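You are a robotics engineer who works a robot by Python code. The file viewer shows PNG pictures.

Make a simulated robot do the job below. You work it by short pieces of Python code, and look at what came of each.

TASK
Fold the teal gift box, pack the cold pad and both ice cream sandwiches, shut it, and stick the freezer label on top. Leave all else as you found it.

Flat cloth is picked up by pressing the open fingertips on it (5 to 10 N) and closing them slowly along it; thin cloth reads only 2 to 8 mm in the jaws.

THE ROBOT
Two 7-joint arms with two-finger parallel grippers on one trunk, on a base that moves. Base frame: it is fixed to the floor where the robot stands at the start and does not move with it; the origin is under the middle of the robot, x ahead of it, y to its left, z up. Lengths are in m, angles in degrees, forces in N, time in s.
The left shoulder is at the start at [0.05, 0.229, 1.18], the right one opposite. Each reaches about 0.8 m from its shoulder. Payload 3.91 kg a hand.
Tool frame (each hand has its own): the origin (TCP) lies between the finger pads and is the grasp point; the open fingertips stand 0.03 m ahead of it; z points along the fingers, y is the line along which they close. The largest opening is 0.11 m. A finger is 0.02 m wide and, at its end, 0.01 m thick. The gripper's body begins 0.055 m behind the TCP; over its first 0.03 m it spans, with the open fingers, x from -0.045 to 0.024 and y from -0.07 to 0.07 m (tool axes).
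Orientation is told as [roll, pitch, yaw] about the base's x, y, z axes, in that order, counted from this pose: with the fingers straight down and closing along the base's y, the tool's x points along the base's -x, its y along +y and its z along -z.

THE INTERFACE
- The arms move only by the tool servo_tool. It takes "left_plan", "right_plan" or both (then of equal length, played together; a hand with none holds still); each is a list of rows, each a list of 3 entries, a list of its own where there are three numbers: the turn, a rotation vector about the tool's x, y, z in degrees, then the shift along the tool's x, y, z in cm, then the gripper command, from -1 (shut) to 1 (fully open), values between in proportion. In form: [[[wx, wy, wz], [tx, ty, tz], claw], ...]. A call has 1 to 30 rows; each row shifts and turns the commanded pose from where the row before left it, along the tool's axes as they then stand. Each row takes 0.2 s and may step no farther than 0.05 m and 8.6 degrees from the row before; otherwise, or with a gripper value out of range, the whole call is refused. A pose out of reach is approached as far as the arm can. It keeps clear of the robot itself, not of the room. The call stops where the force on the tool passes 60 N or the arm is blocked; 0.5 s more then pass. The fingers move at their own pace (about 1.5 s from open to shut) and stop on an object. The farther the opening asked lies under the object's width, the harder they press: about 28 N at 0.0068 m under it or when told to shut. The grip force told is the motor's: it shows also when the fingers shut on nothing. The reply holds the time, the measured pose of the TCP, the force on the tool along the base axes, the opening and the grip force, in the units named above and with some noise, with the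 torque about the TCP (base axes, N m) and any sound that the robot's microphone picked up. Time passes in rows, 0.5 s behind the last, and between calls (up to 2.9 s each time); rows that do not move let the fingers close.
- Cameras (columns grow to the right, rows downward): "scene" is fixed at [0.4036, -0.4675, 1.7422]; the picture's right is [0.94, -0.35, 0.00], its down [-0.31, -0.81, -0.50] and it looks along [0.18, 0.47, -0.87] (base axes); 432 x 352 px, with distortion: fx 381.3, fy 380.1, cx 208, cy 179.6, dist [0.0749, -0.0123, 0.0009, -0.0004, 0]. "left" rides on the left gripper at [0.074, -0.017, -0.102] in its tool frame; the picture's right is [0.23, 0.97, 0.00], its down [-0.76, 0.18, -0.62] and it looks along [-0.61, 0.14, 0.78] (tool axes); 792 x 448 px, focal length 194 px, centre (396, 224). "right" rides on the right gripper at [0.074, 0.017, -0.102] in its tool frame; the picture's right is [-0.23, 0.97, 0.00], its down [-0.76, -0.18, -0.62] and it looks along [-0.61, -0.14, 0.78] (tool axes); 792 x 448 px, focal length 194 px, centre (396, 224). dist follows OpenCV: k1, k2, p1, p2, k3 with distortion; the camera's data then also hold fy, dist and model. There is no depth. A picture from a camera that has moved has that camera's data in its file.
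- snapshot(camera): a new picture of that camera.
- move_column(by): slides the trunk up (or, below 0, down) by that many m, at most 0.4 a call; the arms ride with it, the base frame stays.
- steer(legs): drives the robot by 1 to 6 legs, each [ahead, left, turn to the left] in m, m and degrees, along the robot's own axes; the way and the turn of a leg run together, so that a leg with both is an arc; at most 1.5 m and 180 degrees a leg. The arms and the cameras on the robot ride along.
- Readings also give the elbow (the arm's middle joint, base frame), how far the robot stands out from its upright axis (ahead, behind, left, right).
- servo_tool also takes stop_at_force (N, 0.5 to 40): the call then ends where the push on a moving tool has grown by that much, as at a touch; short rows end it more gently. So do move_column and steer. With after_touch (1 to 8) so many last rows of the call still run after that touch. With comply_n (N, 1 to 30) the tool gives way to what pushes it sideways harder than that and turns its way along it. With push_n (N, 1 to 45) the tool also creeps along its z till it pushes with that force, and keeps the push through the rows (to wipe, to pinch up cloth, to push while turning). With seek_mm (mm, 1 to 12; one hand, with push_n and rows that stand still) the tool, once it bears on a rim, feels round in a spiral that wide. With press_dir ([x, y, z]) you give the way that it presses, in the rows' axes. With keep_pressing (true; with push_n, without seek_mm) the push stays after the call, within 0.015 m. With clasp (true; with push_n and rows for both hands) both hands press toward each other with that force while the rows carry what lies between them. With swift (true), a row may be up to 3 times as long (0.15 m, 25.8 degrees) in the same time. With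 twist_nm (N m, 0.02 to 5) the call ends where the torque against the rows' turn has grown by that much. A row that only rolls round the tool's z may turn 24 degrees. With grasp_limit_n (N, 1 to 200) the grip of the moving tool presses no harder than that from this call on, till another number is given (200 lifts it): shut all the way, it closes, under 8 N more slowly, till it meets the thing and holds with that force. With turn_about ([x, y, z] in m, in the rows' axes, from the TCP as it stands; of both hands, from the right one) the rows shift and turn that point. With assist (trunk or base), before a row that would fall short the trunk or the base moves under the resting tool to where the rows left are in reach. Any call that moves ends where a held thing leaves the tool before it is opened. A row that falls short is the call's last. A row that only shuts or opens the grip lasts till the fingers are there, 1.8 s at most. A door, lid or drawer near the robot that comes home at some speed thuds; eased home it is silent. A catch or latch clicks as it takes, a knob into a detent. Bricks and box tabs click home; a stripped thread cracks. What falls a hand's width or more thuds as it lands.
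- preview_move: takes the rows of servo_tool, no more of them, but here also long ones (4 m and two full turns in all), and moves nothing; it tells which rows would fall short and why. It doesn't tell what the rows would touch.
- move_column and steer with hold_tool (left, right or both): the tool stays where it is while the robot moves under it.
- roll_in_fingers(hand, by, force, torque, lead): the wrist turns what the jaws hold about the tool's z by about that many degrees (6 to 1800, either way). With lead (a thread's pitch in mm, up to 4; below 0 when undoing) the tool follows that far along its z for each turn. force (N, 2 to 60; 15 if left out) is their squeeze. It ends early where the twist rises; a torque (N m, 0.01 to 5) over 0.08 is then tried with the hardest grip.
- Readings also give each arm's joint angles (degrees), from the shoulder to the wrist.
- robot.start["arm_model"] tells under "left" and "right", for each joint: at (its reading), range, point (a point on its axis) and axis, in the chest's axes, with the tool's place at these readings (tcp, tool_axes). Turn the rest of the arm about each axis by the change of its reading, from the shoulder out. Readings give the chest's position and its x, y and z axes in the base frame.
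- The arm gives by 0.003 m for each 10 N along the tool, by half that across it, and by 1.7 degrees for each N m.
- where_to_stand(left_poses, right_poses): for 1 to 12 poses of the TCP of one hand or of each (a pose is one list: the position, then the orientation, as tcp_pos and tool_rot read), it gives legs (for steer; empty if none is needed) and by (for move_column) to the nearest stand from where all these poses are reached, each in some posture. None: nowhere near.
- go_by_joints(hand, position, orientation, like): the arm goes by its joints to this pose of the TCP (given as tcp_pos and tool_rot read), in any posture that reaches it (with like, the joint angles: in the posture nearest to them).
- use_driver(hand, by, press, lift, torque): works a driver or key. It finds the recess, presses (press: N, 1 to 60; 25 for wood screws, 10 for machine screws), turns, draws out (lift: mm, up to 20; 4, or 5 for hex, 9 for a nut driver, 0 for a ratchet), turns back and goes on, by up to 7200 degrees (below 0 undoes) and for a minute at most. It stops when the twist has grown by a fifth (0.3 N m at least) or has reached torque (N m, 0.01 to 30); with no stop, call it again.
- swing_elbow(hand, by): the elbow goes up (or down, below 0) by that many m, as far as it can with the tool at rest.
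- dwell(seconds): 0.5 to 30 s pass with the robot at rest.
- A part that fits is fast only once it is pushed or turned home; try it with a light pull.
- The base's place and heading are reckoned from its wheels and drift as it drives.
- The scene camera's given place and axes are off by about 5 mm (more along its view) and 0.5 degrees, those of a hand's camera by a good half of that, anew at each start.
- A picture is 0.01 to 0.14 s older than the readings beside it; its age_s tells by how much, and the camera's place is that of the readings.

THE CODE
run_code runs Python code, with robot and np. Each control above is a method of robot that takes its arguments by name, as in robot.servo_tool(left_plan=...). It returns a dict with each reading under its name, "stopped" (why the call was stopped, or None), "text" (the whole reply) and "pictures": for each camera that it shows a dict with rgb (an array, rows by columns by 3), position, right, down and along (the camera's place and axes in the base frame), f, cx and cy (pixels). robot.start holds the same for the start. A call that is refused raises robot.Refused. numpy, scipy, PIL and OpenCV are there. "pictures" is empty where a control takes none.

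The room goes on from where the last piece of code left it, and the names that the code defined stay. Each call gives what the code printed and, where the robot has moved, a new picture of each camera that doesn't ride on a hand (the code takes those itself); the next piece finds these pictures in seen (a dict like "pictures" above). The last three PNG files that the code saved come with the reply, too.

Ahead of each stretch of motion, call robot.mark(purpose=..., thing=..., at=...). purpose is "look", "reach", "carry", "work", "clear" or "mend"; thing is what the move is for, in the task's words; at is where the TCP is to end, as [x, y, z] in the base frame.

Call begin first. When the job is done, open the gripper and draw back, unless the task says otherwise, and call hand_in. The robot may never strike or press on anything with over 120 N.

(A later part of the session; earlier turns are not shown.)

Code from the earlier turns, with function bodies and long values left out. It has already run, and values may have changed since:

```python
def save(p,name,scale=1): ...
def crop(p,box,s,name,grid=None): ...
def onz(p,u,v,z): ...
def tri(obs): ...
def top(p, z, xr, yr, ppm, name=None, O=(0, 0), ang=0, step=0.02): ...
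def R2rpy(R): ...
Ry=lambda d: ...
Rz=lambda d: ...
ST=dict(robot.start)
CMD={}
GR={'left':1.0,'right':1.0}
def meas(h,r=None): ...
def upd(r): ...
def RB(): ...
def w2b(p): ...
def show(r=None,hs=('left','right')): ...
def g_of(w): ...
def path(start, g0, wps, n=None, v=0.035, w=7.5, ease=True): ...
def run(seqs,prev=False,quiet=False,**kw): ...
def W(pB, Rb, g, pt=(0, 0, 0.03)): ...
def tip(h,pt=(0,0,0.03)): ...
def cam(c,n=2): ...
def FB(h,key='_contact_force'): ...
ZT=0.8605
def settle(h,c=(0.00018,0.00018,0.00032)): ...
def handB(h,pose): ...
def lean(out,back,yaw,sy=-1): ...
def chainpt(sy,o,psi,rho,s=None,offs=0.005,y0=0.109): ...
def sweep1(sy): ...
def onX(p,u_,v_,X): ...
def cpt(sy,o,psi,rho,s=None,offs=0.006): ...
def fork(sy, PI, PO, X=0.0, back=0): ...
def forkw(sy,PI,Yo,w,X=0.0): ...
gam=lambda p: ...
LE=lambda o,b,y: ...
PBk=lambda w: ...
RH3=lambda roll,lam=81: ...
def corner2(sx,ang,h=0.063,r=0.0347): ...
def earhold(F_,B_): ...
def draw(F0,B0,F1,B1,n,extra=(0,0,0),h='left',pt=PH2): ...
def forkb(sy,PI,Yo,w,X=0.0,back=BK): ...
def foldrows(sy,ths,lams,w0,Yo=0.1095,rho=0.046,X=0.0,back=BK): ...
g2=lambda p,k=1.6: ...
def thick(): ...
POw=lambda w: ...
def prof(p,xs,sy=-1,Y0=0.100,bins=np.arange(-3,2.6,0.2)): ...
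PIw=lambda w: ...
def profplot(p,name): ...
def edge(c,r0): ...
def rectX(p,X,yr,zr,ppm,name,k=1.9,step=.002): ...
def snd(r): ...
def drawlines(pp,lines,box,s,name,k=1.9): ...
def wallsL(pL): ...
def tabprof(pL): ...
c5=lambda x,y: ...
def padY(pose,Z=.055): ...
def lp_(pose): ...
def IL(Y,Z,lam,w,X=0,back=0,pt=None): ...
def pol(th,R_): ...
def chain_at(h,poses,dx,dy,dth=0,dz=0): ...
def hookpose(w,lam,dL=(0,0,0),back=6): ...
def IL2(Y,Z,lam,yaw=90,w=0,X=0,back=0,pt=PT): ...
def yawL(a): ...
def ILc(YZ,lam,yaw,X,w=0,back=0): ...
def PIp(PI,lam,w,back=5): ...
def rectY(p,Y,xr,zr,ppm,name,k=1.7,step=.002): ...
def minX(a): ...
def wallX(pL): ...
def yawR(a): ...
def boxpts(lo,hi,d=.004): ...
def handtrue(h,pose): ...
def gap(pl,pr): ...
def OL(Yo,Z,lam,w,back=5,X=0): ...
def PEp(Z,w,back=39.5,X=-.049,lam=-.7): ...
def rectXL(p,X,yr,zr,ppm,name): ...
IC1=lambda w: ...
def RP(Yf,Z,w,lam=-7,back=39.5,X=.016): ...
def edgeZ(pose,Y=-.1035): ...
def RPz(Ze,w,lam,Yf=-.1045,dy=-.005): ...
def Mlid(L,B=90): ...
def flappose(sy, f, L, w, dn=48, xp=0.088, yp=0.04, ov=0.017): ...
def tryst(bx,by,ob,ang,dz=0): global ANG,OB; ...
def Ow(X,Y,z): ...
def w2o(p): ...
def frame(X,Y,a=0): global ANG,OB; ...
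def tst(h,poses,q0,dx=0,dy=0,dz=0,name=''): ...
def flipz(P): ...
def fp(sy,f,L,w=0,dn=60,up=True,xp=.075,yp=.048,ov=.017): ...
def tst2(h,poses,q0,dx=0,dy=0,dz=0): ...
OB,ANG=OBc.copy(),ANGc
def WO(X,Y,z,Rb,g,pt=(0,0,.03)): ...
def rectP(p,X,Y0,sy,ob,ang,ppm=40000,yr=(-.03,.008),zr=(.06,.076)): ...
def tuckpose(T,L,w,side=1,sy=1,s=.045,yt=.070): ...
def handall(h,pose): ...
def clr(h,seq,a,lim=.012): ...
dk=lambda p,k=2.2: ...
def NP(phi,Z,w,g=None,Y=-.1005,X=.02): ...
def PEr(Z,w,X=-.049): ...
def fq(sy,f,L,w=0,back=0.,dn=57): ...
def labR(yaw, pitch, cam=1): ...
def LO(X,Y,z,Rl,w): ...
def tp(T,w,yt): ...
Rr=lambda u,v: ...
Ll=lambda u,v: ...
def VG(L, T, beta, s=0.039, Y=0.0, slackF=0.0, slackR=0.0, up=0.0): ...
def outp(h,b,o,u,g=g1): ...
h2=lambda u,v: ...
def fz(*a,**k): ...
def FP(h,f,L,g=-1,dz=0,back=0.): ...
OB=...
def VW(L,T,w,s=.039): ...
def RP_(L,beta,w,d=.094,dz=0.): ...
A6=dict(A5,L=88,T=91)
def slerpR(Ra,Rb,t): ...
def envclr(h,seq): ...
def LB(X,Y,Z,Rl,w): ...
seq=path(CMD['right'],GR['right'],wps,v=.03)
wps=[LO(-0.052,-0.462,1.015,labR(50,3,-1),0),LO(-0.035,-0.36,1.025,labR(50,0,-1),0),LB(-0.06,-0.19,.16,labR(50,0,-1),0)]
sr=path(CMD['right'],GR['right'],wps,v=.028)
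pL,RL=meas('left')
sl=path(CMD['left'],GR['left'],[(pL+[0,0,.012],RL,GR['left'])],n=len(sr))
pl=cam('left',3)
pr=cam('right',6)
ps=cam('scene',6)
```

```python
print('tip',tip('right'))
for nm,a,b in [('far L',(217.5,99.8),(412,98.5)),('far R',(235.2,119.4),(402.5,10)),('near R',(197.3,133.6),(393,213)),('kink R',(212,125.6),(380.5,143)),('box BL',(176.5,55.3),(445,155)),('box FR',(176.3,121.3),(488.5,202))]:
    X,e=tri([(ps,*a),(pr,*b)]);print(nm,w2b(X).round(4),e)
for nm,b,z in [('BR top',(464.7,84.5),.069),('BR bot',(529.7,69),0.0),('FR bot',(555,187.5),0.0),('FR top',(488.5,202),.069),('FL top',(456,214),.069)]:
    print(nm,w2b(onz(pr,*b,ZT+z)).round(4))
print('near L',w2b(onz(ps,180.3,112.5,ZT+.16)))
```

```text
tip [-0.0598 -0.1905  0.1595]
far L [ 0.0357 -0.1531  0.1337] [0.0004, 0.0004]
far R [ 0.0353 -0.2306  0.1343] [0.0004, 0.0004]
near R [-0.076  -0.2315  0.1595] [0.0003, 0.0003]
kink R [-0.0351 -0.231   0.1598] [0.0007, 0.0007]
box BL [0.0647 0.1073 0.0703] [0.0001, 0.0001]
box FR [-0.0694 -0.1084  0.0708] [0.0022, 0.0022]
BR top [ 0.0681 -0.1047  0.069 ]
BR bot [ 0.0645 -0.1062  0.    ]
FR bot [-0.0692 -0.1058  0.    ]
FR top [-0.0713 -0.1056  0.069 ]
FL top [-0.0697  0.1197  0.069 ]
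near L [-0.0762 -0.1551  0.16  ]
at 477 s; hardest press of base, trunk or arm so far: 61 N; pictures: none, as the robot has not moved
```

```python
A6['L']=91;A6['T']=90
CMD['left']=meas('left')
pL,RL=meas('left');print(tip('left'))
wr=[LB(-0.045,-0.08,.14,labR(50,4,-1),0),LB(-0.037,0.002,.117,labR(50,8,-1),0)]
wl=[W([-0.045,0.02,.11],lean(0,12,75),g_of(.052)),W([0.01,0.015,.135],lean(0,5,30),g_of(.04)),W([0.036,0.0,.118],lean(0,0,0),g_of(.034))]
sr=path(CMD['right'],GR['right'],wr,v=.02);sl=path(CMD['left'],GR['left'],wl)
N=max(len(sr),len(sl));sr=path(CMD['right'],GR['right'],wr,n=N);sl=path(CMD['left'],GR['left'],wl,n=N)
print(N,[gap(a,b) for a,b in zip(sl,sr)])
clr('left',sl,A6,.02);clr('right',sr[-4:]+[LB(-0.0425,0.002,.088,labR(50,8,-1),0)],A6,.02)
print(R2rpy(RB().T@wl[0][1]),R2rpy(RB().T@RL))
tst('left',sl[::3]+[W([0.036,0,.07],lean(0,0,0),0),W([-0.04,0,.067],lean(0,0,0),0)],ST['left_joint angles'])
tst('right',sr[::3]+[LB(-0.0425,0.002,.088,labR(50,8,-1),0)],ST['right_joint angles'])
print(gap(W([0.036,0,.07],lean(0,0,0),g_of(.034)),LB(-0.0425,0.002,.088,labR(50,8,-1),0)),gap(W([0.0,0,.07],lean(0,0,0),g_of(.034)),LB(-0.0425,0.002,.088,labR(50,8,-1),0)))
r=run({'left':sl,'right':sr},prev=True)
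```

```text
[-0.0539  0.0088  0.0712]
15 [0.0946, 0.094, 0.0926, 0.0883, 0.087, 0.0877, 0.087, 0.0866, 0.0758, 0.0663, 0.0592, 0.0542, 0.0524, 0.0538, 0.0555]
0 [-0.053  0.011  0.079] ['f+1-F 14', 'f+1-L 18', 'f+1-T 18', 'f-1-L 19']
1 [-0.05   0.016  0.094] []
2 [-0.046  0.02   0.109] []
3 [-0.04   0.021  0.116] []
4 [-0.033  0.021  0.122] []
5 [-0.024  0.02   0.127] []
6 [-0.014  0.019  0.13 ] []
7 [-0.004  0.018  0.133] []
8 [0.005 0.016 0.135] []
9 [0.012 0.014 0.135] []
10 [0.019 0.012 0.133] []
11 [0.025 0.008 0.13 ] []
12 [0.03  0.005 0.125] []
13 [0.034 0.002 0.12 ] []
14 [0.036 0.    0.118] []
0 [-0.04  -0.028  0.126] ['body-F 18', 'body-eFR 19', 'body-oR 17']
1 [-0.038 -0.014  0.122] ['body-F 15', 'body-eFR 18', 'body-L 19', 'body-T 19', 'body-oR 19', 'body-sR 19', 'body-iR 19']
2 [-0.037 -0.003  0.119] ['body-F 14', 'body-L 18', 'body-T 18']
3 [-0.037  0.002  0.117] ['body-F 14', 'body-L 17', 'body-T 17']
4 [-0.043  0.002  0.088] ['body-F 15', 'body-L 19', 'body-T 19', 'cam-oR 20', 'f+1-F 4', 'f+1-L 5', 'f+1-T 6']
[-11.6024  -3.0847  75.3135] [-15.    -0.6   90.31]
    left [ 114   15 -101   94  -82   82  -14] err 0.000 marg 33(j6) elb [-0.12  0.29  1.17] wr [-0.03  0.    1.15]
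    left [116  15 -99  87 -75  86 -40] err 0.000 marg 29(j6) elb [-0.13  0.29  1.19] wr [-0.01  0.01  1.19]
    left [ 116   12 -100   75  -71   88  -69] err 0.000 marg 26(j6) elb [-0.12  0.27  1.19] wr [0.03 0.01 1.21]
    left [ 114    6 -100   61  -70   93  -97] err 0.000 marg 22(j6) elb [-0.12  0.24  1.18] wr [0.07 0.01 1.21]
    left [ 110    0  -98   48  -70   96 -124] err 0.000 marg 18(j6) elb [-0.11  0.2   1.16] wr [ 0.1  -0.    1.21]
    left [ 104   -1  -97   48  -75   94 -131] err 0.000 marg 21(j6) elb [-0.1   0.2   1.13] wr [ 0.11 -0.01  1.15]
    left [ 108    9  -99   76  -71   89 -114] err 0.000 marg 26(j6) elb [-0.11  0.26  1.15] wr [ 0.04 -0.01  1.15]
    right [ 78  86 -84 126  20  12 -25] err 0.000 marg 18(j4) elb [-0.36 -0.54  1.05] wr [-0.12 -0.36  1.02]
    right [ 70  79 -76 128  26   3 -31] err 0.000 marg 16(j4) elb [-0.33 -0.53  1.03] wr [-0.11 -0.32  1.02]
    right [ 61  70 -67 129  29  -7 -37] err 0.000 marg 15(j4) elb [-0.29 -0.52  1.  ] wr [-0.11 -0.28  1.01]
    right [ 57  60 -63 128  28 -17 -38] err 0.000 marg 15(j4) elb [-0.25 -0.49  0.97] wr [-0.1  -0.24  1.01]
    right [ 54  50 -61 126  25 -25 -39] err 0.000 marg 17(j4) elb [-0.22 -0.46  0.94] wr [-0.1  -0.19  1.  ]
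    right [ 47  46 -60 125  20 -25 -40] err 0.000 marg 18(j4) elb [-0.23 -0.44  0.91] wr [-0.1  -0.18  0.97]
0.0548 0.025
every row is in reach
at 477 s; hardest press of base, trunk or arm so far: 61 N; pictures: scene
```

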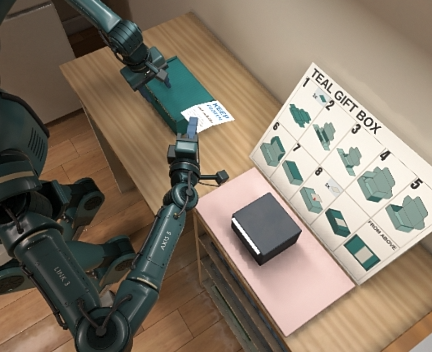

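```python
wl=[W([-0.045,0.02,.11],lean(0,12,75),g_of(.052)),W([0.01,0.015,.135],lean(0,7,30),g_of(.042)),W([0.036,0.0,.118],lean(0,4,0),g_of(.036))]
sl=path(CMD['left'],GR['left'],wl);N=len(sl);sr=path(CMD['right'],GR['right'],wr,n=N)
print(min(gap(a,b) for a,b in zip(sl,sr)))
robot.mark(purpose='carry',thing='freezer label',at=[float(x) for x in sr[-1][0]])
r=run({'right':sr,'left':sl})
print(w2o(ST['right_elbow']),w2o(ST['left_elbow']),tip('right'),tip('left'))
pr=cam('right',4);save(g2(pr,1.1),'b.png',1.5)
pl=cam('left',4);save(pl,'c.png',1.5)
ps=cam('scene',4);crop(ps,(110,20,270,180),5,'a.png',grid=10)
```

```text
0.0518
right aim-meas mm [-0.9  1.7  0.9]
left aim-meas mm [0.6 0.6 1.1]
right B [-0.0552 -0.0227  0.1188] rpyB [-84.9  -6.2 139.9] F_B [-0.1  0.  -0.3] open 0.0002 gf 28.5 q [ 45  42 -50 125  34 -31 -54]
left B [ 0.0333 -0.0006  0.1468] rpyB [-0.  -4.  -0.3] F_B [ 0.2 -0.8 -0.3] open 0.036 gf 0.0 q [ 111    0 -101   50  -70   93 -131]
t 480.5 stopped None chest [0.071, 0.1876, 1.0553] ["left joints allow a turn about the tool's z of: [40.0, -310.0]", "right joints allow a turn about the tool's z of: [180.0, -240.0]", 'hardest press of base, trunk or arm so far: 61 N', 'stops so far: 1']
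[-0.2244 -0.4313  0.8969] [-0.1138  0.2045  1.162 ] [-0.0362  0.0004  0.1161] [ 0.0354 -0.0006  0.1169]
at 480 s; hardest press of base, trunk or arm so far: 61 N; pictures: scene, b.png, c.png, a.png
```

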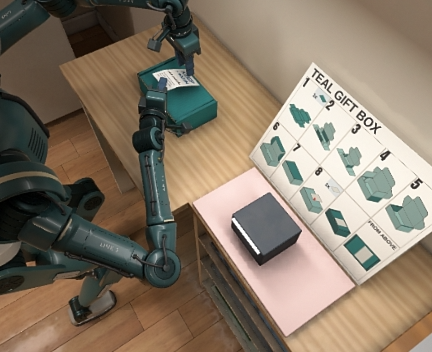

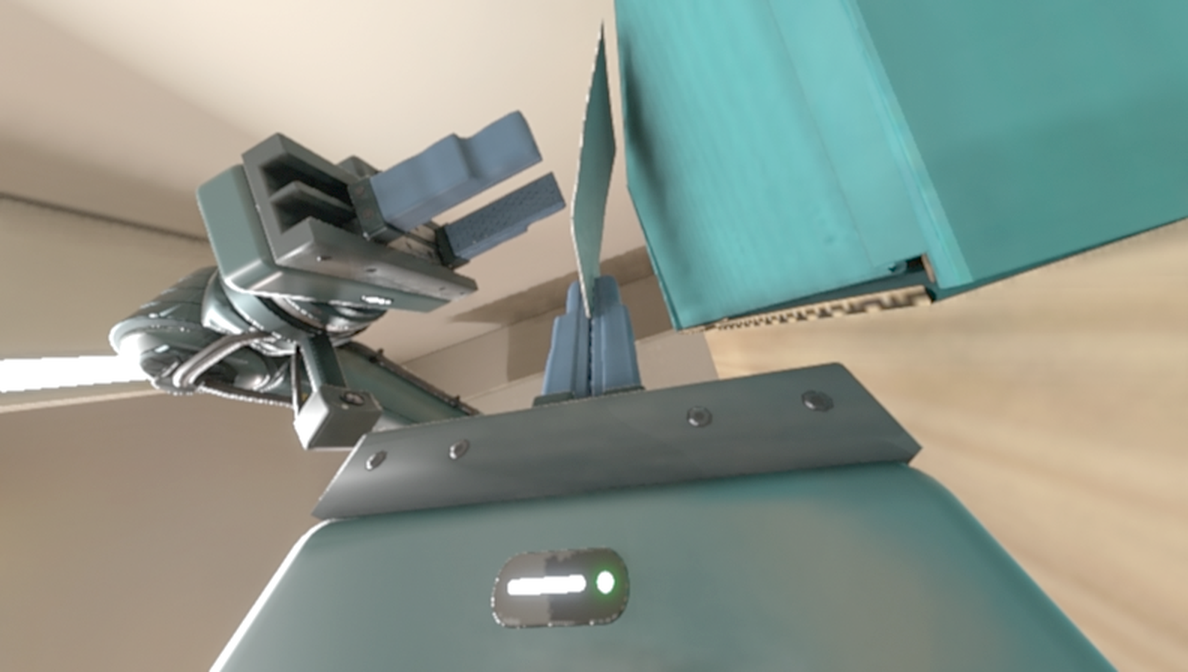

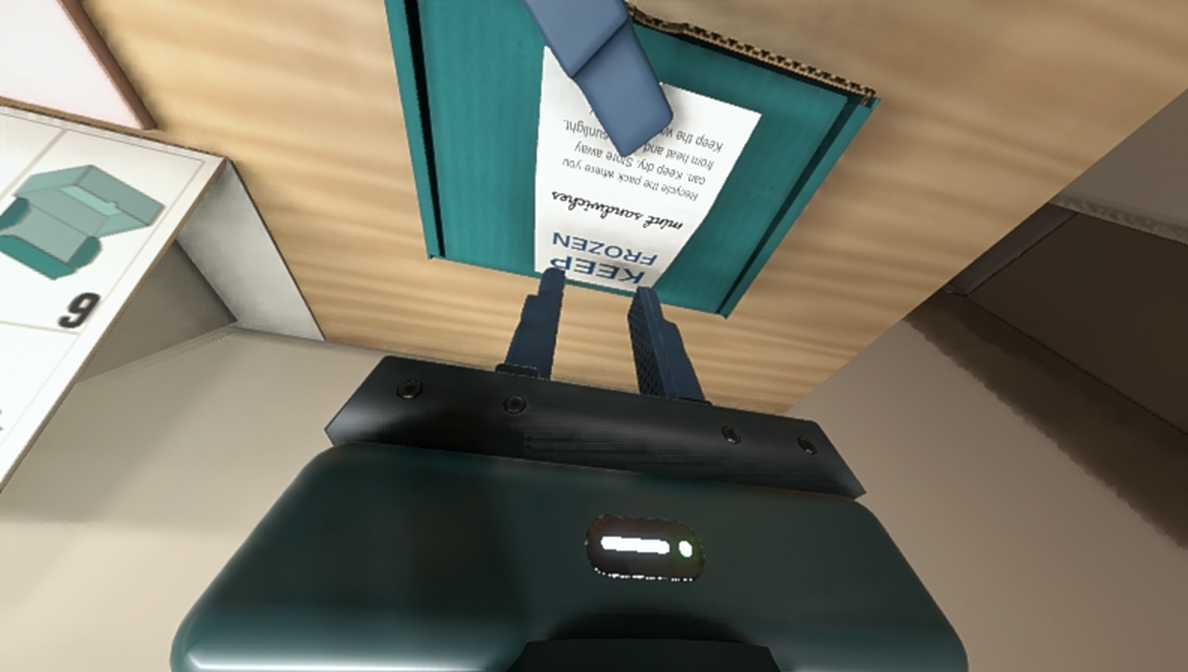

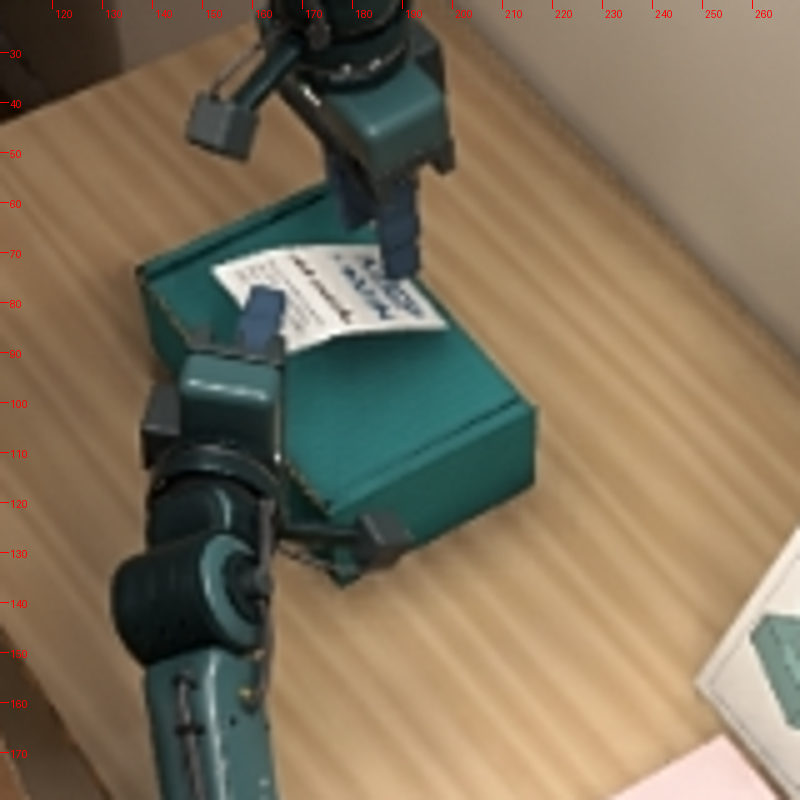

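```python
robot.mark(purpose='carry',thing='freezer label',at=[float(x) for x in meas('right')[0]])
r=upd(robot.swing_elbow(hand='right',by=0.07));show(r,('right',))
print(w2o(ST['right_elbow']),tip('right'))
pr=cam('right',4);pl=cam('left',4);ps=cam('scene',4)
crop(pl,(250,0,600,225),3.5,'c.png',grid=10)
crop(pr,(360,0,480,225),4,'b.png',grid=10)
crop(ps,(130,45,225,140),9,'a.png',grid=5)
```

```text
right B [-0.0553 -0.0228  0.1189] rpyB [-84.9  -6.2 139.9] F_B [-0.3  0.2  0. ] open 0.0002 gf 28.0 q [ 62  49 -71 125  16 -25 -26]
t 481.7 stopped None chest [0.0705, 0.1869, 1.0553] ['hardest press of base, trunk or arm so far: 61 N', 'stops so far: 1']
[-0.2062 -0.4554  0.9604] [-0.0362  0.0003  0.1162]
at 482 s; hardest press of base, trunk or arm so far: 61 N; pictures: scene, c.png, b.png, a.png
```

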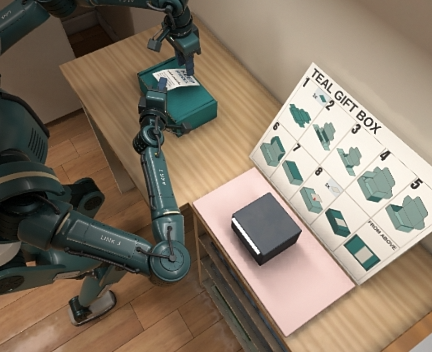

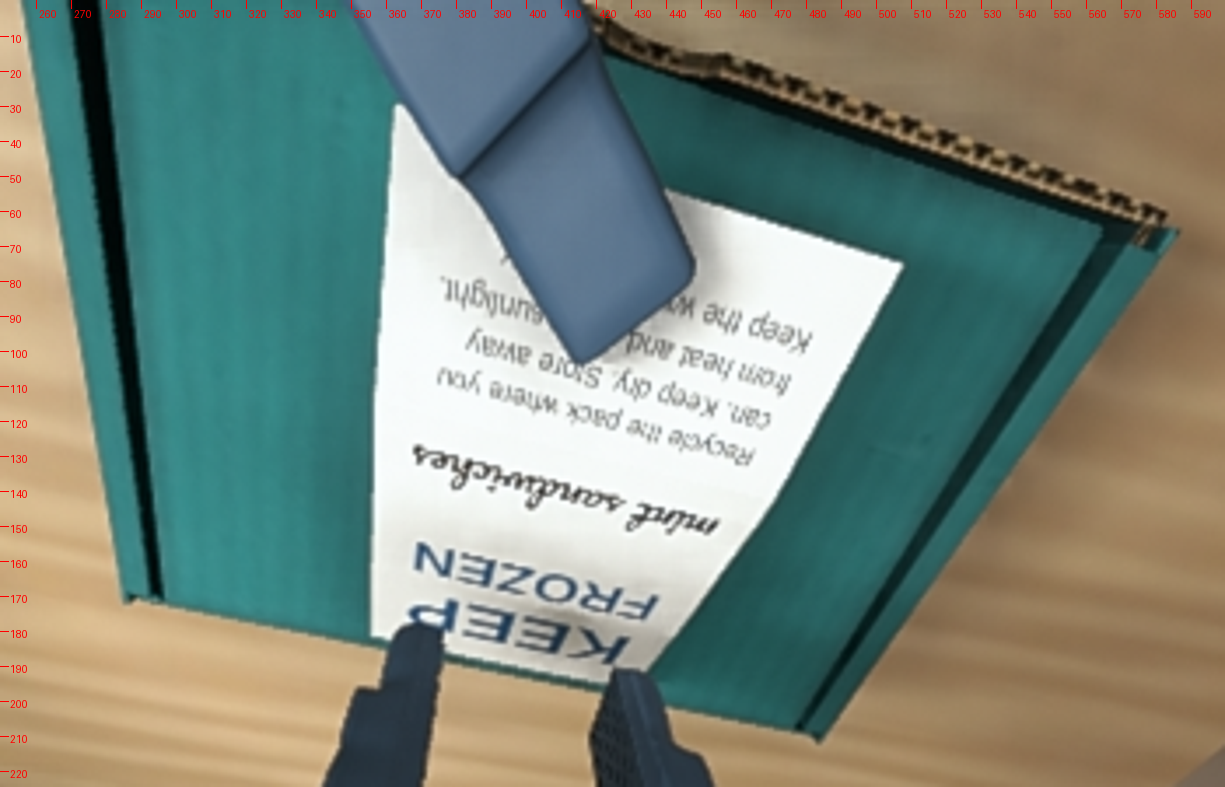

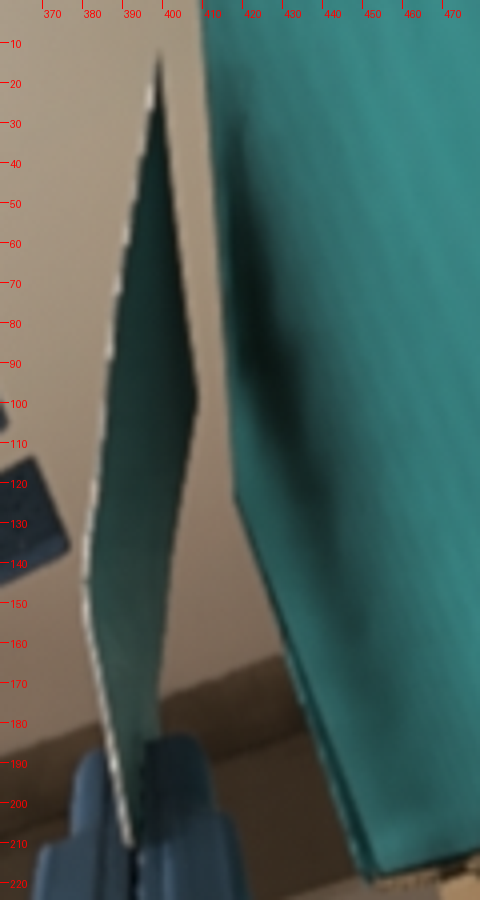

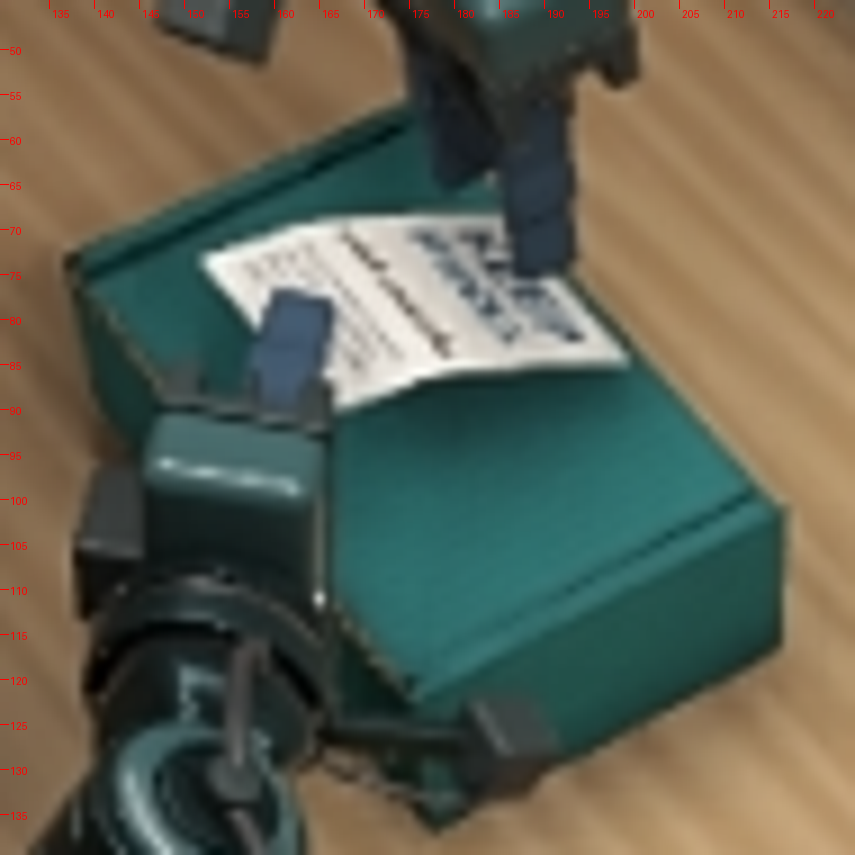

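```python
X,e=tri([(ps,200.3,85.7),(pr,399.5,12.5),(pl,356,181.5)]);print('far R',w2b(X),e)
X,e=tri([(ps,152.2,73.5),(pl,508,75)]);print('near L',w2b(X),e)
X,e=tri([(pr,409.8,99.5),(pl,432,195.5)]);print('far L',w2b(X),e)
for nm,uv,z in [('lid FL',(565,65),.067),('lid BL',(476.5,207),.070),('lid BR',(297,171.5),.070),('box BL',(484,212.5),.070),('box BR',(285,172.5),.070),('lid front',(455,24),.067)]:
    print(nm,w2b(onz(pl,*uv,ZT+z)))
```

```text
far R [ 0.0537 -0.04    0.0787] [0.0017, 0.0013, 0.001]
near L [-0.0513  0.0367  0.1173] [0.0007, 0.0007]
far L [0.0534 0.0372 0.0791] [0.0007, 0.0007]
lid FL [-0.0656  0.0944  0.067 ]
lid BL [0.0611 0.0945 0.07  ]
lid BR [ 0.0626 -0.0986  0.07  ]
box BL [0.0664 0.1068 0.07  ]
box BR [ 0.0665 -0.1104  0.07  ]
lid front [-0.0669  0.0106  0.067 ]
at 482 s; hardest press of base, trunk or arm so far: 61 N; pictures: none, as the robot has not moved
```

```python
wr=[LB(-0.0345,0.002,.108,labR(50,8,-1),0),LB(-0.039,0.002,.099,labR(50,8,-1),0),LB(-0.0425,0.002,.0895,labR(50,8,-1),0)]
wl=[W([0.044,0.0,.086],lean(0,4,0),g_of(.036))]
sr=path(CMD['right'],GR['right'],wr,n=7);sl=path(CMD['left'],GR['left'],wl,n=7)
robot.mark(purpose='carry',thing='freezer label',at=[float(x) for x in sr[-1][0]])
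r=run({'right':sr,'left':sl})
print(w2o(ST['right_elbow']),tip('right'),tip('left'))
pr=cam('right',4);pl=cam('left',4);ps=cam('scene',4)
save(pl,'c.png',1.5)
crop(pr,(280,0,560,250),4,'b.png',grid=10)
crop(ps,(130,45,225,140),9,'a.png',grid=5)
```

```text
right aim-meas mm [-1.   1.1  1.7]
left aim-meas mm [ 0.3  2.3 -0.7]
right B [-0.0606 -0.022   0.0905] rpyB [-84.9  -6.2 139.9] F_B [ 0.1  0.1 -0.6] open 0.0002 gf 28.2 q [ 56  49 -69 125  10 -23 -26]
left B [ 0.0416 -0.0023  0.1166] rpyB [-0.  -4.1 -0.3] F_B [-0.2  0.4  0.2] open 0.036 gf 0.1 q [ 108    0 -102   50  -72   90 -131]
t 483.5 stopped None chest [0.0704, 0.187, 1.0553] ["left joints allow a turn about the tool's z of: [40.0, -310.0]", "right joints allow a turn about the tool's z of: [240.0, -240.0]", 'hardest press of base, trunk or arm so far: 61 N', 'stops so far: 1']
[-0.2192 -0.4543  0.9403] [-0.0416  0.001   0.0878] [ 0.0438 -0.0023  0.0867]
at 483 s; hardest press of base, trunk or arm so far: 61 N; pictures: scene, c.png, b.png, a.png
```

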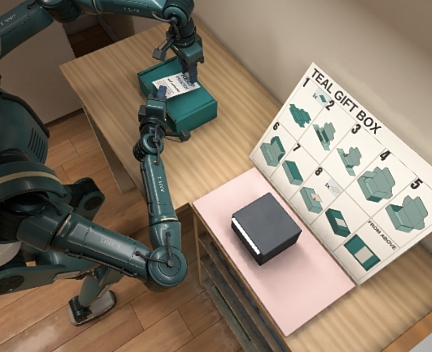

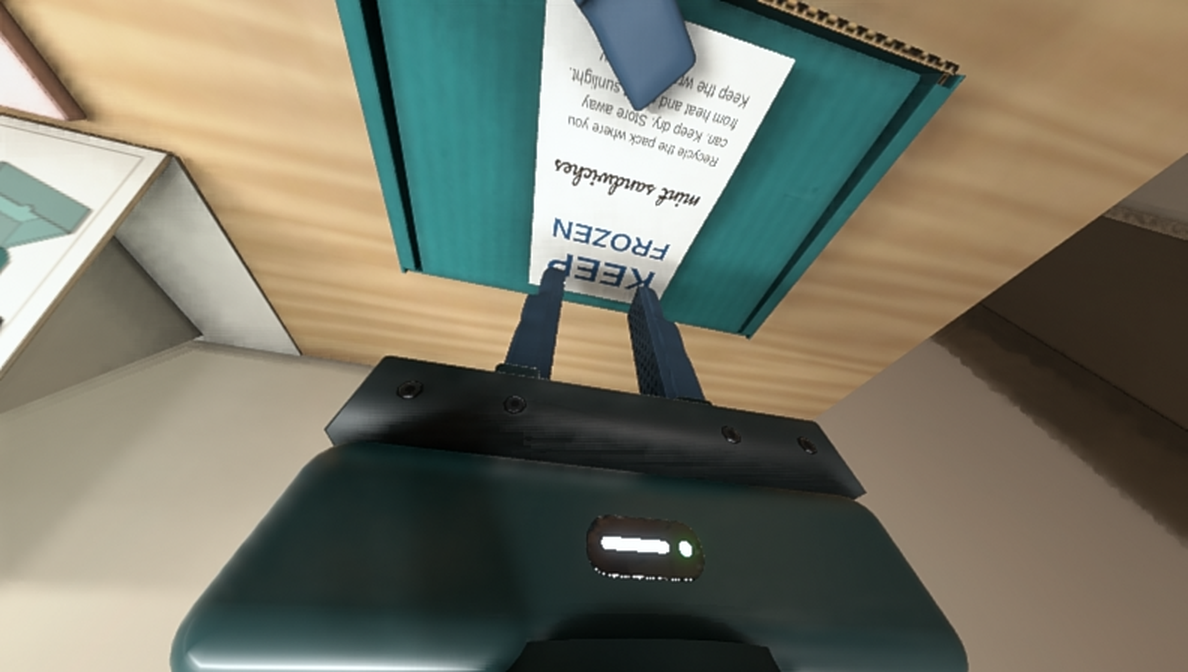

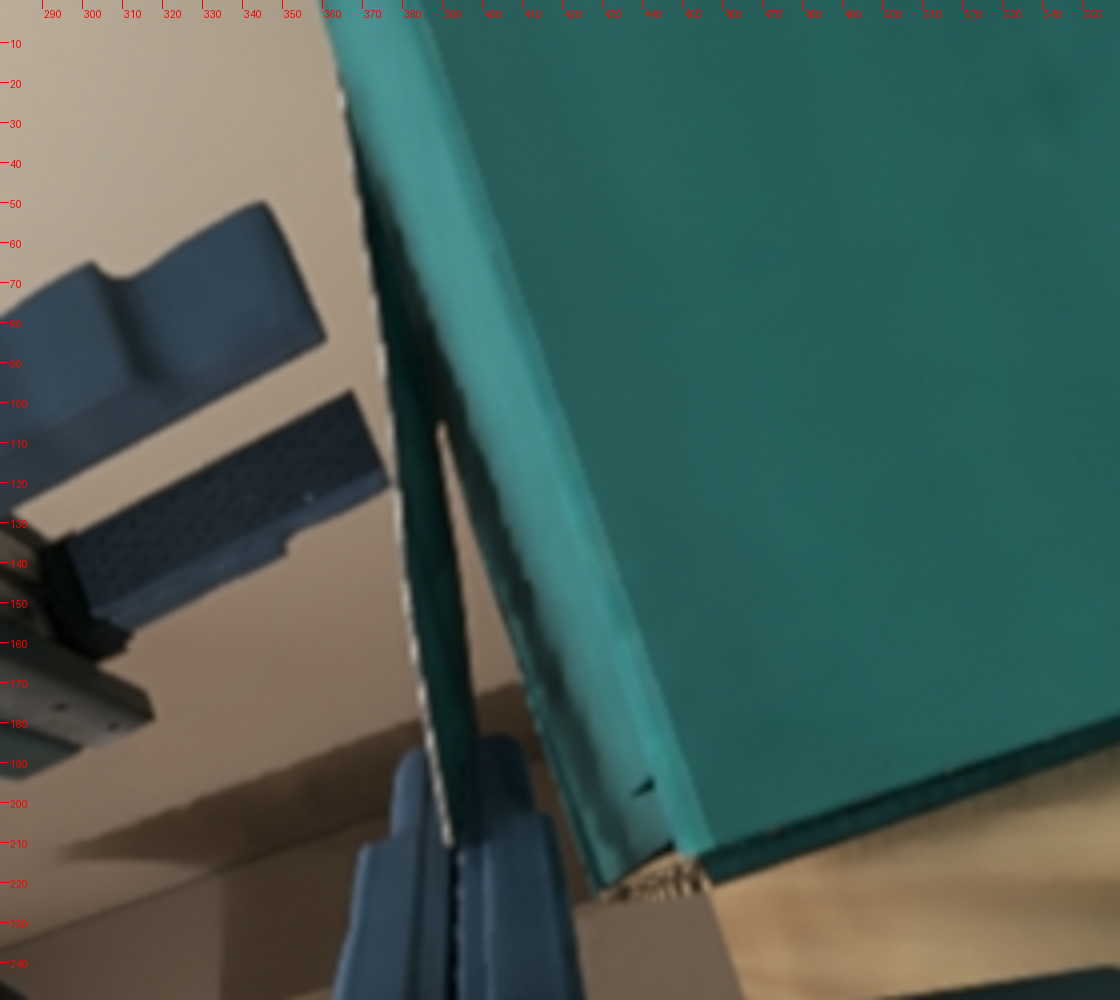

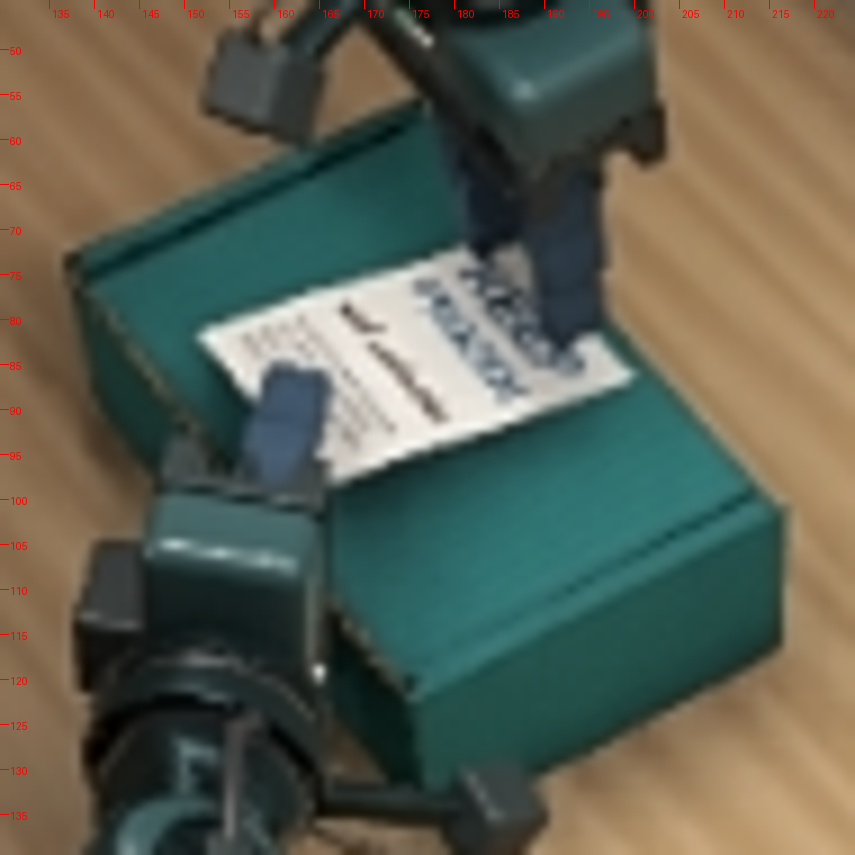

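```python
print([w2b(onz(pl,*uv,ZT+.0705)) for uv in [(353,188.5),(439,205)]])
wl=[W([0.044,0.0005,.066],lean(0,4,0),g_of(.036))]
sl=path(CMD['left'],GR['left'],wl,n=8,ease=False)
robot.mark(purpose='work',thing='freezer label',at=[float(x) for x in W([0.044,0.0,.071],lean(0,4,0),0)[0]])
r=run({'left':sl},stop_at_force=4)
print(tip('right'),tip('left'),FB('left'),FB('right'))
pr=cam('right',4);pl=cam('left',4)
save(pl,'c.png',1.5)
crop(pr,(280,0,560,250),4,'b.png',grid=10)
```

```text
[array([ 0.055 , -0.0391,  0.0705]), array([0.0542, 0.0383, 0.0705])]
left aim-meas mm [ 1.3  0.7 -5.6]
left B [ 0.0406 -0.0002  0.1015] rpyB [-0.  -4.1 -0.3] F_B [-0.6  1.2  0.1] open 0.036 gf 0.1 q [ 108    0 -104   52  -70   88 -130]
t 485.7 stopped stopped in row 8 (left hand): the force on the tool changed by as much as was asked; the commanded pose now lies on the row's line, as far along as the tool got chest [0.0711, 0.1878, 1.0537] ["left joints allow a turn about the tool's z of: [40.0, -310.0]", 'hardest press of base, trunk or arm so far: 61 N', 'stops so far: 1', "stopped in row 8 (left hand): the force on the tool changed by as much as was asked; the commanded pose now lies on the row's line, as far along as the tool got"]
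[-0.0414  0.0009  0.0878] [ 0.0428 -0.0003  0.0716] [-0.55  1.15  0.1 ] [ 0.43  0.52 -0.3 ]
at 486 s; hardest press of base, trunk or arm so far: 61 N; pictures: scene, c.png, b.png
```

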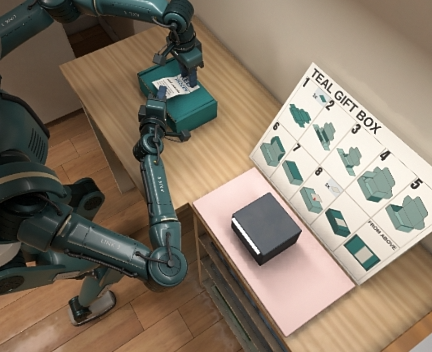

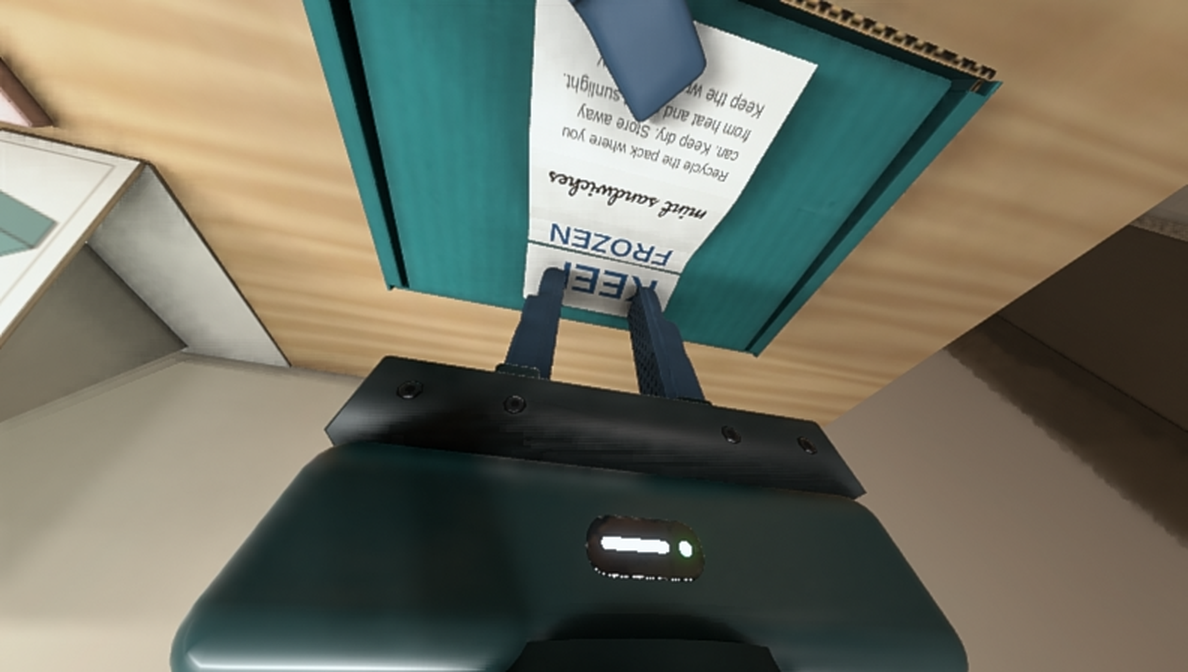

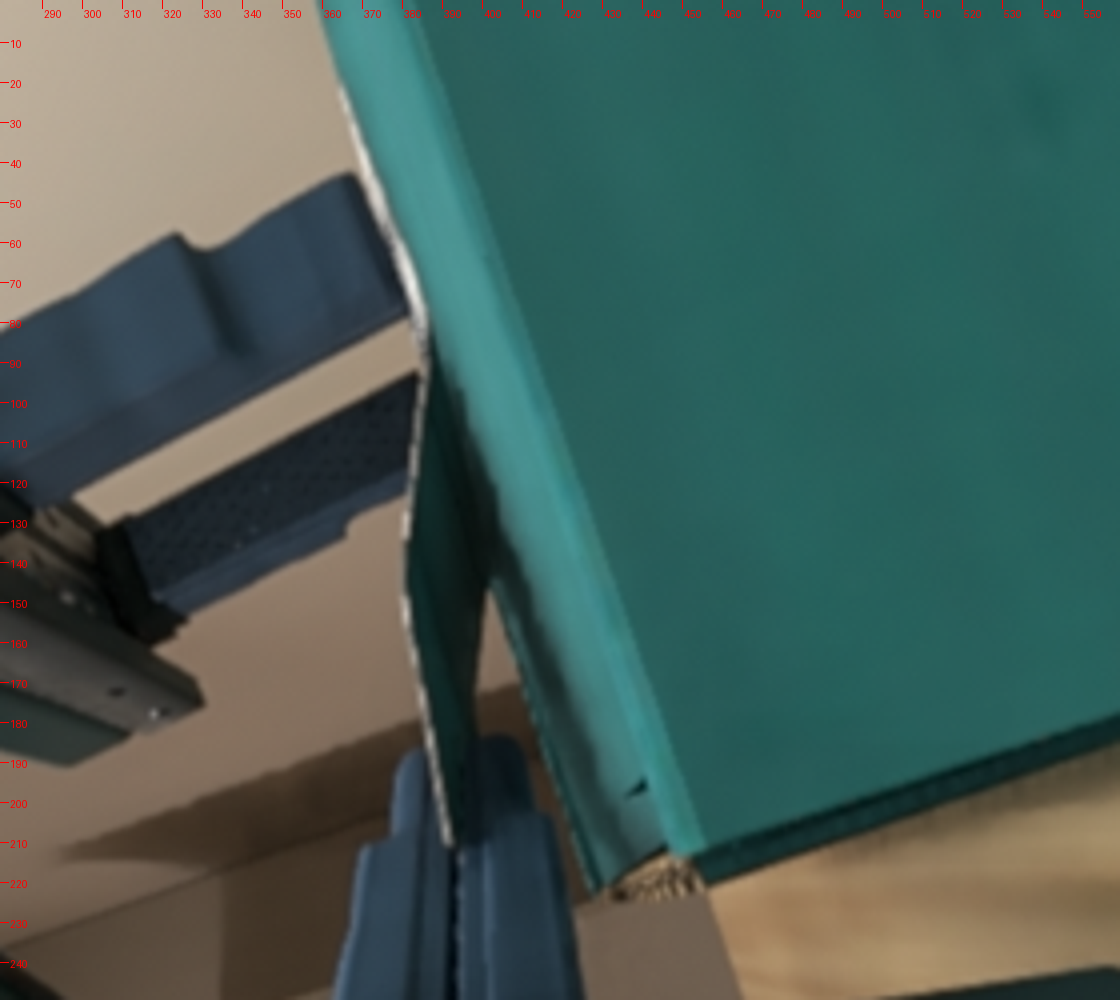

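```python
RLb=labR(50,8,-1);zd=RLb[:,2]
t0=np.array([-0.0420,0.002,.0895])
p1=t0+[0,0,.004];p2=p1-zd*.036
wr=[LB(*p2,RLb,.009),LB(-0.078,-0.09,.125,labR(48,8,-1),.025),LB(-0.07,-0.21,.165,labR(45,8,-1),.06)]
op=[LB(*t0,RLb,0),LB(*(t0+[0,0,.002]),RLb,.008),LB(*p1,RLb,.008),LB(*p1,RLb,.008),LB(*(p1-zd*.006),RLb,.008),LB(*(p1-zd*.018),RLb,.008)]
sr=op+path(op[-1][:2],op[-1][2],wr,v=.025)
clr('right',sr,A6,.012)
tst('right',sr[3::2]+[sr[-1]],ST['right_joint angles'])
r=run({'right':sr},prev=True)
```

```text
0 [-0.042  0.002  0.09 ] ['f+1-F 6', 'f+1-L 6', 'f+1-T 8']
1 [-0.042  0.002  0.092] ['f+1-F 4', 'f+1-L 4', 'f+1-T 6']
2 [-0.042  0.002  0.094] ['f+1-F 6', 'f+1-L 6', 'f+1-T 8']
3 [-0.042  0.002  0.094] ['f+1-F 6', 'f+1-L 6', 'f+1-T 8']
4 [-0.046 -0.003  0.094] ['f+1-F 6', 'f+1-L 7', 'f+1-T 8']
5 [-0.053 -0.012  0.095] ['f+1-F 6', 'f+1-L 8', 'f+1-T 8']
6 [-0.06  -0.018  0.096] ['f+1-F 7', 'f+1-L 11', 'f+1-T 11']
7 [-0.066 -0.032  0.098] []
8 [-0.071 -0.054  0.107] []
9 [-0.075 -0.075  0.118] []
10 [-0.079 -0.096  0.127] []
11 [-0.081 -0.118  0.135] []
12 [-0.081 -0.14   0.143] []
13 [-0.079 -0.162  0.151] []
14 [-0.075 -0.185  0.158] []
15 [-0.072 -0.202  0.163] []
16 [-0.07  -0.21   0.165] []
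    right [ 55  48 -68 126  13 -24 -29] err 0.000 marg 18(j4) elb [-0.22 -0.45  0.93] wr [-0.1  -0.18  0.97]
    right [ 53  52 -65 128  15 -24 -30] err 0.000 marg 15(j4) elb [-0.23 -0.46  0.93] wr [-0.11 -0.19  0.98]
    right [ 50  56 -62 132  16 -22 -31] err 0.000 marg 12(j4) elb [-0.25 -0.48  0.94] wr [-0.13 -0.21  0.98]
    right [ 51  67 -60 135  22 -18 -31] err 0.000 marg 8(j4) elb [-0.29 -0.51  0.97] wr [-0.14 -0.25  1.  ]
    right [ 53  77 -59 137  30 -12 -33] err 0.000 marg 7(j4) elb [-0.33 -0.53  1.01] wr [-0.15 -0.29  1.02]
    right [ 72  87 -76 135  69  -3 -67] err 0.000 marg 9(j4) elb [-0.36 -0.54  1.05] wr [-0.15 -0.33  1.03]
    right [  91   91  -93  131  147   -8 -143] err 0.000 marg 13(j4) elb [-0.39 -0.54  1.05] wr [-0.14 -0.37  1.04]
    right [ 102   92 -103  130  148  -10 -144] err 0.000 marg 14(j4) elb [-0.39 -0.54  1.05] wr [-0.14 -0.38  1.05]
right hand would fall short: row 15 (row 15: the arm can't take that pose from this posture; short by 0.021 m and 0.0 degrees; another posture of the arm reaches the last pose; with assist the robot looks for a place from which the rows are in reach)
at 486 s; hardest press of base, trunk or arm so far: 61 N; pictures: scene
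```

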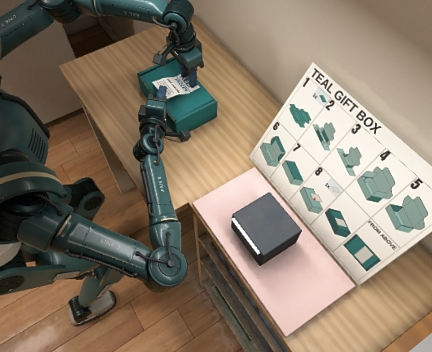

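```python
def dn(yaw,down): return Rz(yaw)@Ry(down)@labR(0,0,-1)
cands={}
for nm,mid,end in [('a',LB(-0.066,-0.08,.13,dn(48,14),.025),LB(-0.03,-0.17,.17,dn(42,25),.06)),('b',LB(-0.07,-0.07,.125,dn(50,18),.025),LB(-0.05,-0.17,.16,dn(55,35),.06)),('c',LB(-0.066,-0.08,.13,dn(48,6),.025),LB(-0.02,-0.17,.19,dn(38,5),.06))]:
    sr=op+path(op[-1][:2],op[-1][2],[wr[0],mid,end],v=.025);cands[nm]=sr
    print(nm,len(sr),min(gap(CMD['left'],x) if False else gap((*meas('left'),GR['left']),x) for x in sr))
    tst('right',sr[7::2]+[sr[-1]],ST['right_joint angles'])
    r=run({'right':sr},prev=True)
```

```text
a 16 0.045
    right [ 55  57 -67 132  15 -23 -28] err 0.000 marg 12(j4) elb [-0.25 -0.48  0.95] wr [-0.13 -0.21  0.98]
    right [ 69  66 -72 134  38 -24 -42] err 0.000 marg 9(j4) elb [-0.27 -0.51  1.01] wr [-0.13 -0.24  1.03]
    right [ 77  71 -72 133  61 -28 -59] err 0.000 marg 10(j4) elb [-0.29 -0.52  1.03] wr [-0.13 -0.27  1.07]
    right [ 79  74 -67 128  79 -36 -73] err 0.000 marg 16(j4) elb [-0.3  -0.52  1.04] wr [-0.11 -0.3   1.11]
    right [ 78  73 -62 124  85 -41 -78] err 0.000 marg 20(j4) elb [-0.3  -0.52  1.04] wr [-0.1  -0.31  1.12]
    right [ 75  73 -59 124  85 -42 -78] err 0.000 marg 20(j4) elb [-0.29 -0.52  1.04] wr [-0.1  -0.31  1.12]
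every row is in reach
b 16 0.0433
    right [ 56  57 -68 132  16 -23 -29] err 0.000 marg 12(j4) elb [-0.25 -0.48  0.96] wr [-0.13 -0.21  0.98]
    right [ 76  65 -76 134  50 -28 -51] err 0.000 marg 10(j4) elb [-0.26 -0.51  1.02] wr [-0.13 -0.24  1.05]
    right [ 82  70 -73 130  82 -34 -77] err 0.000 marg 14(j4) elb [-0.28 -0.52  1.04] wr [-0.11 -0.27  1.09]
    right [ 79  71 -62 122 100 -48 -94] err 0.000 marg 21(j4) elb [-0.28 -0.52  1.04] wr [-0.09 -0.31  1.13]
    right [  74   69  -53  116  103  -58 -100] err 0.000 marg 27(j4) elb [-0.28 -0.52  1.03] wr [-0.07 -0.33  1.15]
    right [ 70  67 -47 116 102 -60 -99] err 0.000 marg 27(j4) elb [-0.27 -0.51  1.02] wr [-0.07 -0.33  1.15]
every row is in reach
c 16 0.046
    right [ 53  57 -66 132  13 -22 -27] err 0.000 marg 12(j4) elb [-0.25 -0.48  0.95] wr [-0.13 -0.21  0.98]
    right [ 59  67 -66 134  22 -19 -33] err 0.000 marg 9(j4) elb [-0.28 -0.51  0.99] wr [-0.13 -0.25  1.01]
    right [ 62  73 -64 135  30 -18 -36] err 0.000 marg 9(j4) elb [-0.3  -0.52  1.01] wr [-0.13 -0.28  1.03]
    right [ 66  77 -63 131  40 -17 -42] err 0.000 marg 12(j4) elb [-0.32 -0.53  1.03] wr [-0.12 -0.3   1.06]
    right [ 68  77 -63 128  47 -17 -48] err 0.000 marg 15(j4) elb [-0.32 -0.53  1.03] wr [-0.11 -0.32  1.07]
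    right [ 66  77 -60 128  48 -18 -49] err 0.000 marg 15(j4) elb [-0.32 -0.53  1.03] wr [-0.11 -0.32  1.07]
every row is in reach
at 486 s; hardest press of base, trunk or arm so far: 61 N; pictures: scene
```

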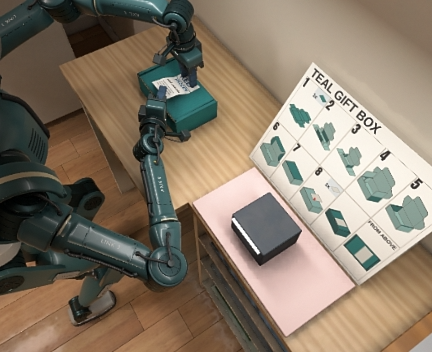

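```python
sr=op+[LB(*(p1-zd*.030),RLb,.008),LB(*(p1-zd*.038),RLb,.008)]
pL,RL=meas('left');CMD['left']=(pL,RL)
sl=[(pL-[0,0,d],RL,GR['left']) for d in [.0015,.0028]+[.0028]*(len(sr)-2)]
robot.mark(purpose='clear',thing='freezer label',at=[float(x) for x in sr[-1][0]])
r=run({'right':sr,'left':sl})
print(w2o(ST['right_elbow']),tip('right'),tip('left'),FB('left'),FB('right'))
pr=cam('right',4);pl=cam('left',4);ps=cam('scene',4)
save(pl,'c.png',1.5)
crop(pr,(280,0,560,250),4,'b.png',grid=10)
crop(ps,(130,45,225,140),9,'a.png',grid=5)
```

```text
right aim-meas mm [-1.2  2.3  1.4]
left aim-meas mm [-0.1 -0.1 -2.8]
right B [-0.0841 -0.0523  0.0982] rpyB [-84.9  -6.1 139.9] F_B [ 0.  -0.3  0.2] open 0.0086 gf 0.1 q [ 54  57 -68 131  11 -22 -24]
left B [ 0.0408 -0.0002  0.1015] rpyB [ 0.  -4.  -0.2] F_B [-2.1  1.3  5.7] open 0.0359 gf 0.1 q [ 108    0 -104   51  -70   88 -130]
t 487.7 stopped None chest [0.0706, 0.1877, 1.0538] ["left joints allow a turn about the tool's z of: [40.0, -310.0]", "right joints allow a turn about the tool's z of: [270.0, -230.0]", 'hardest press of base, trunk or arm so far: 61 N', 'stops so far: 1']
[-0.2459 -0.4835  0.9517] [-0.065  -0.0293  0.0955] [ 0.0429 -0.0002  0.0716] [-2.06  1.3   5.7 ] [ 0.03 -0.31  0.2 ]
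at 488 s; hardest press of base, trunk or arm so far: 61 N; pictures: scene, c.png, b.png, a.png
```

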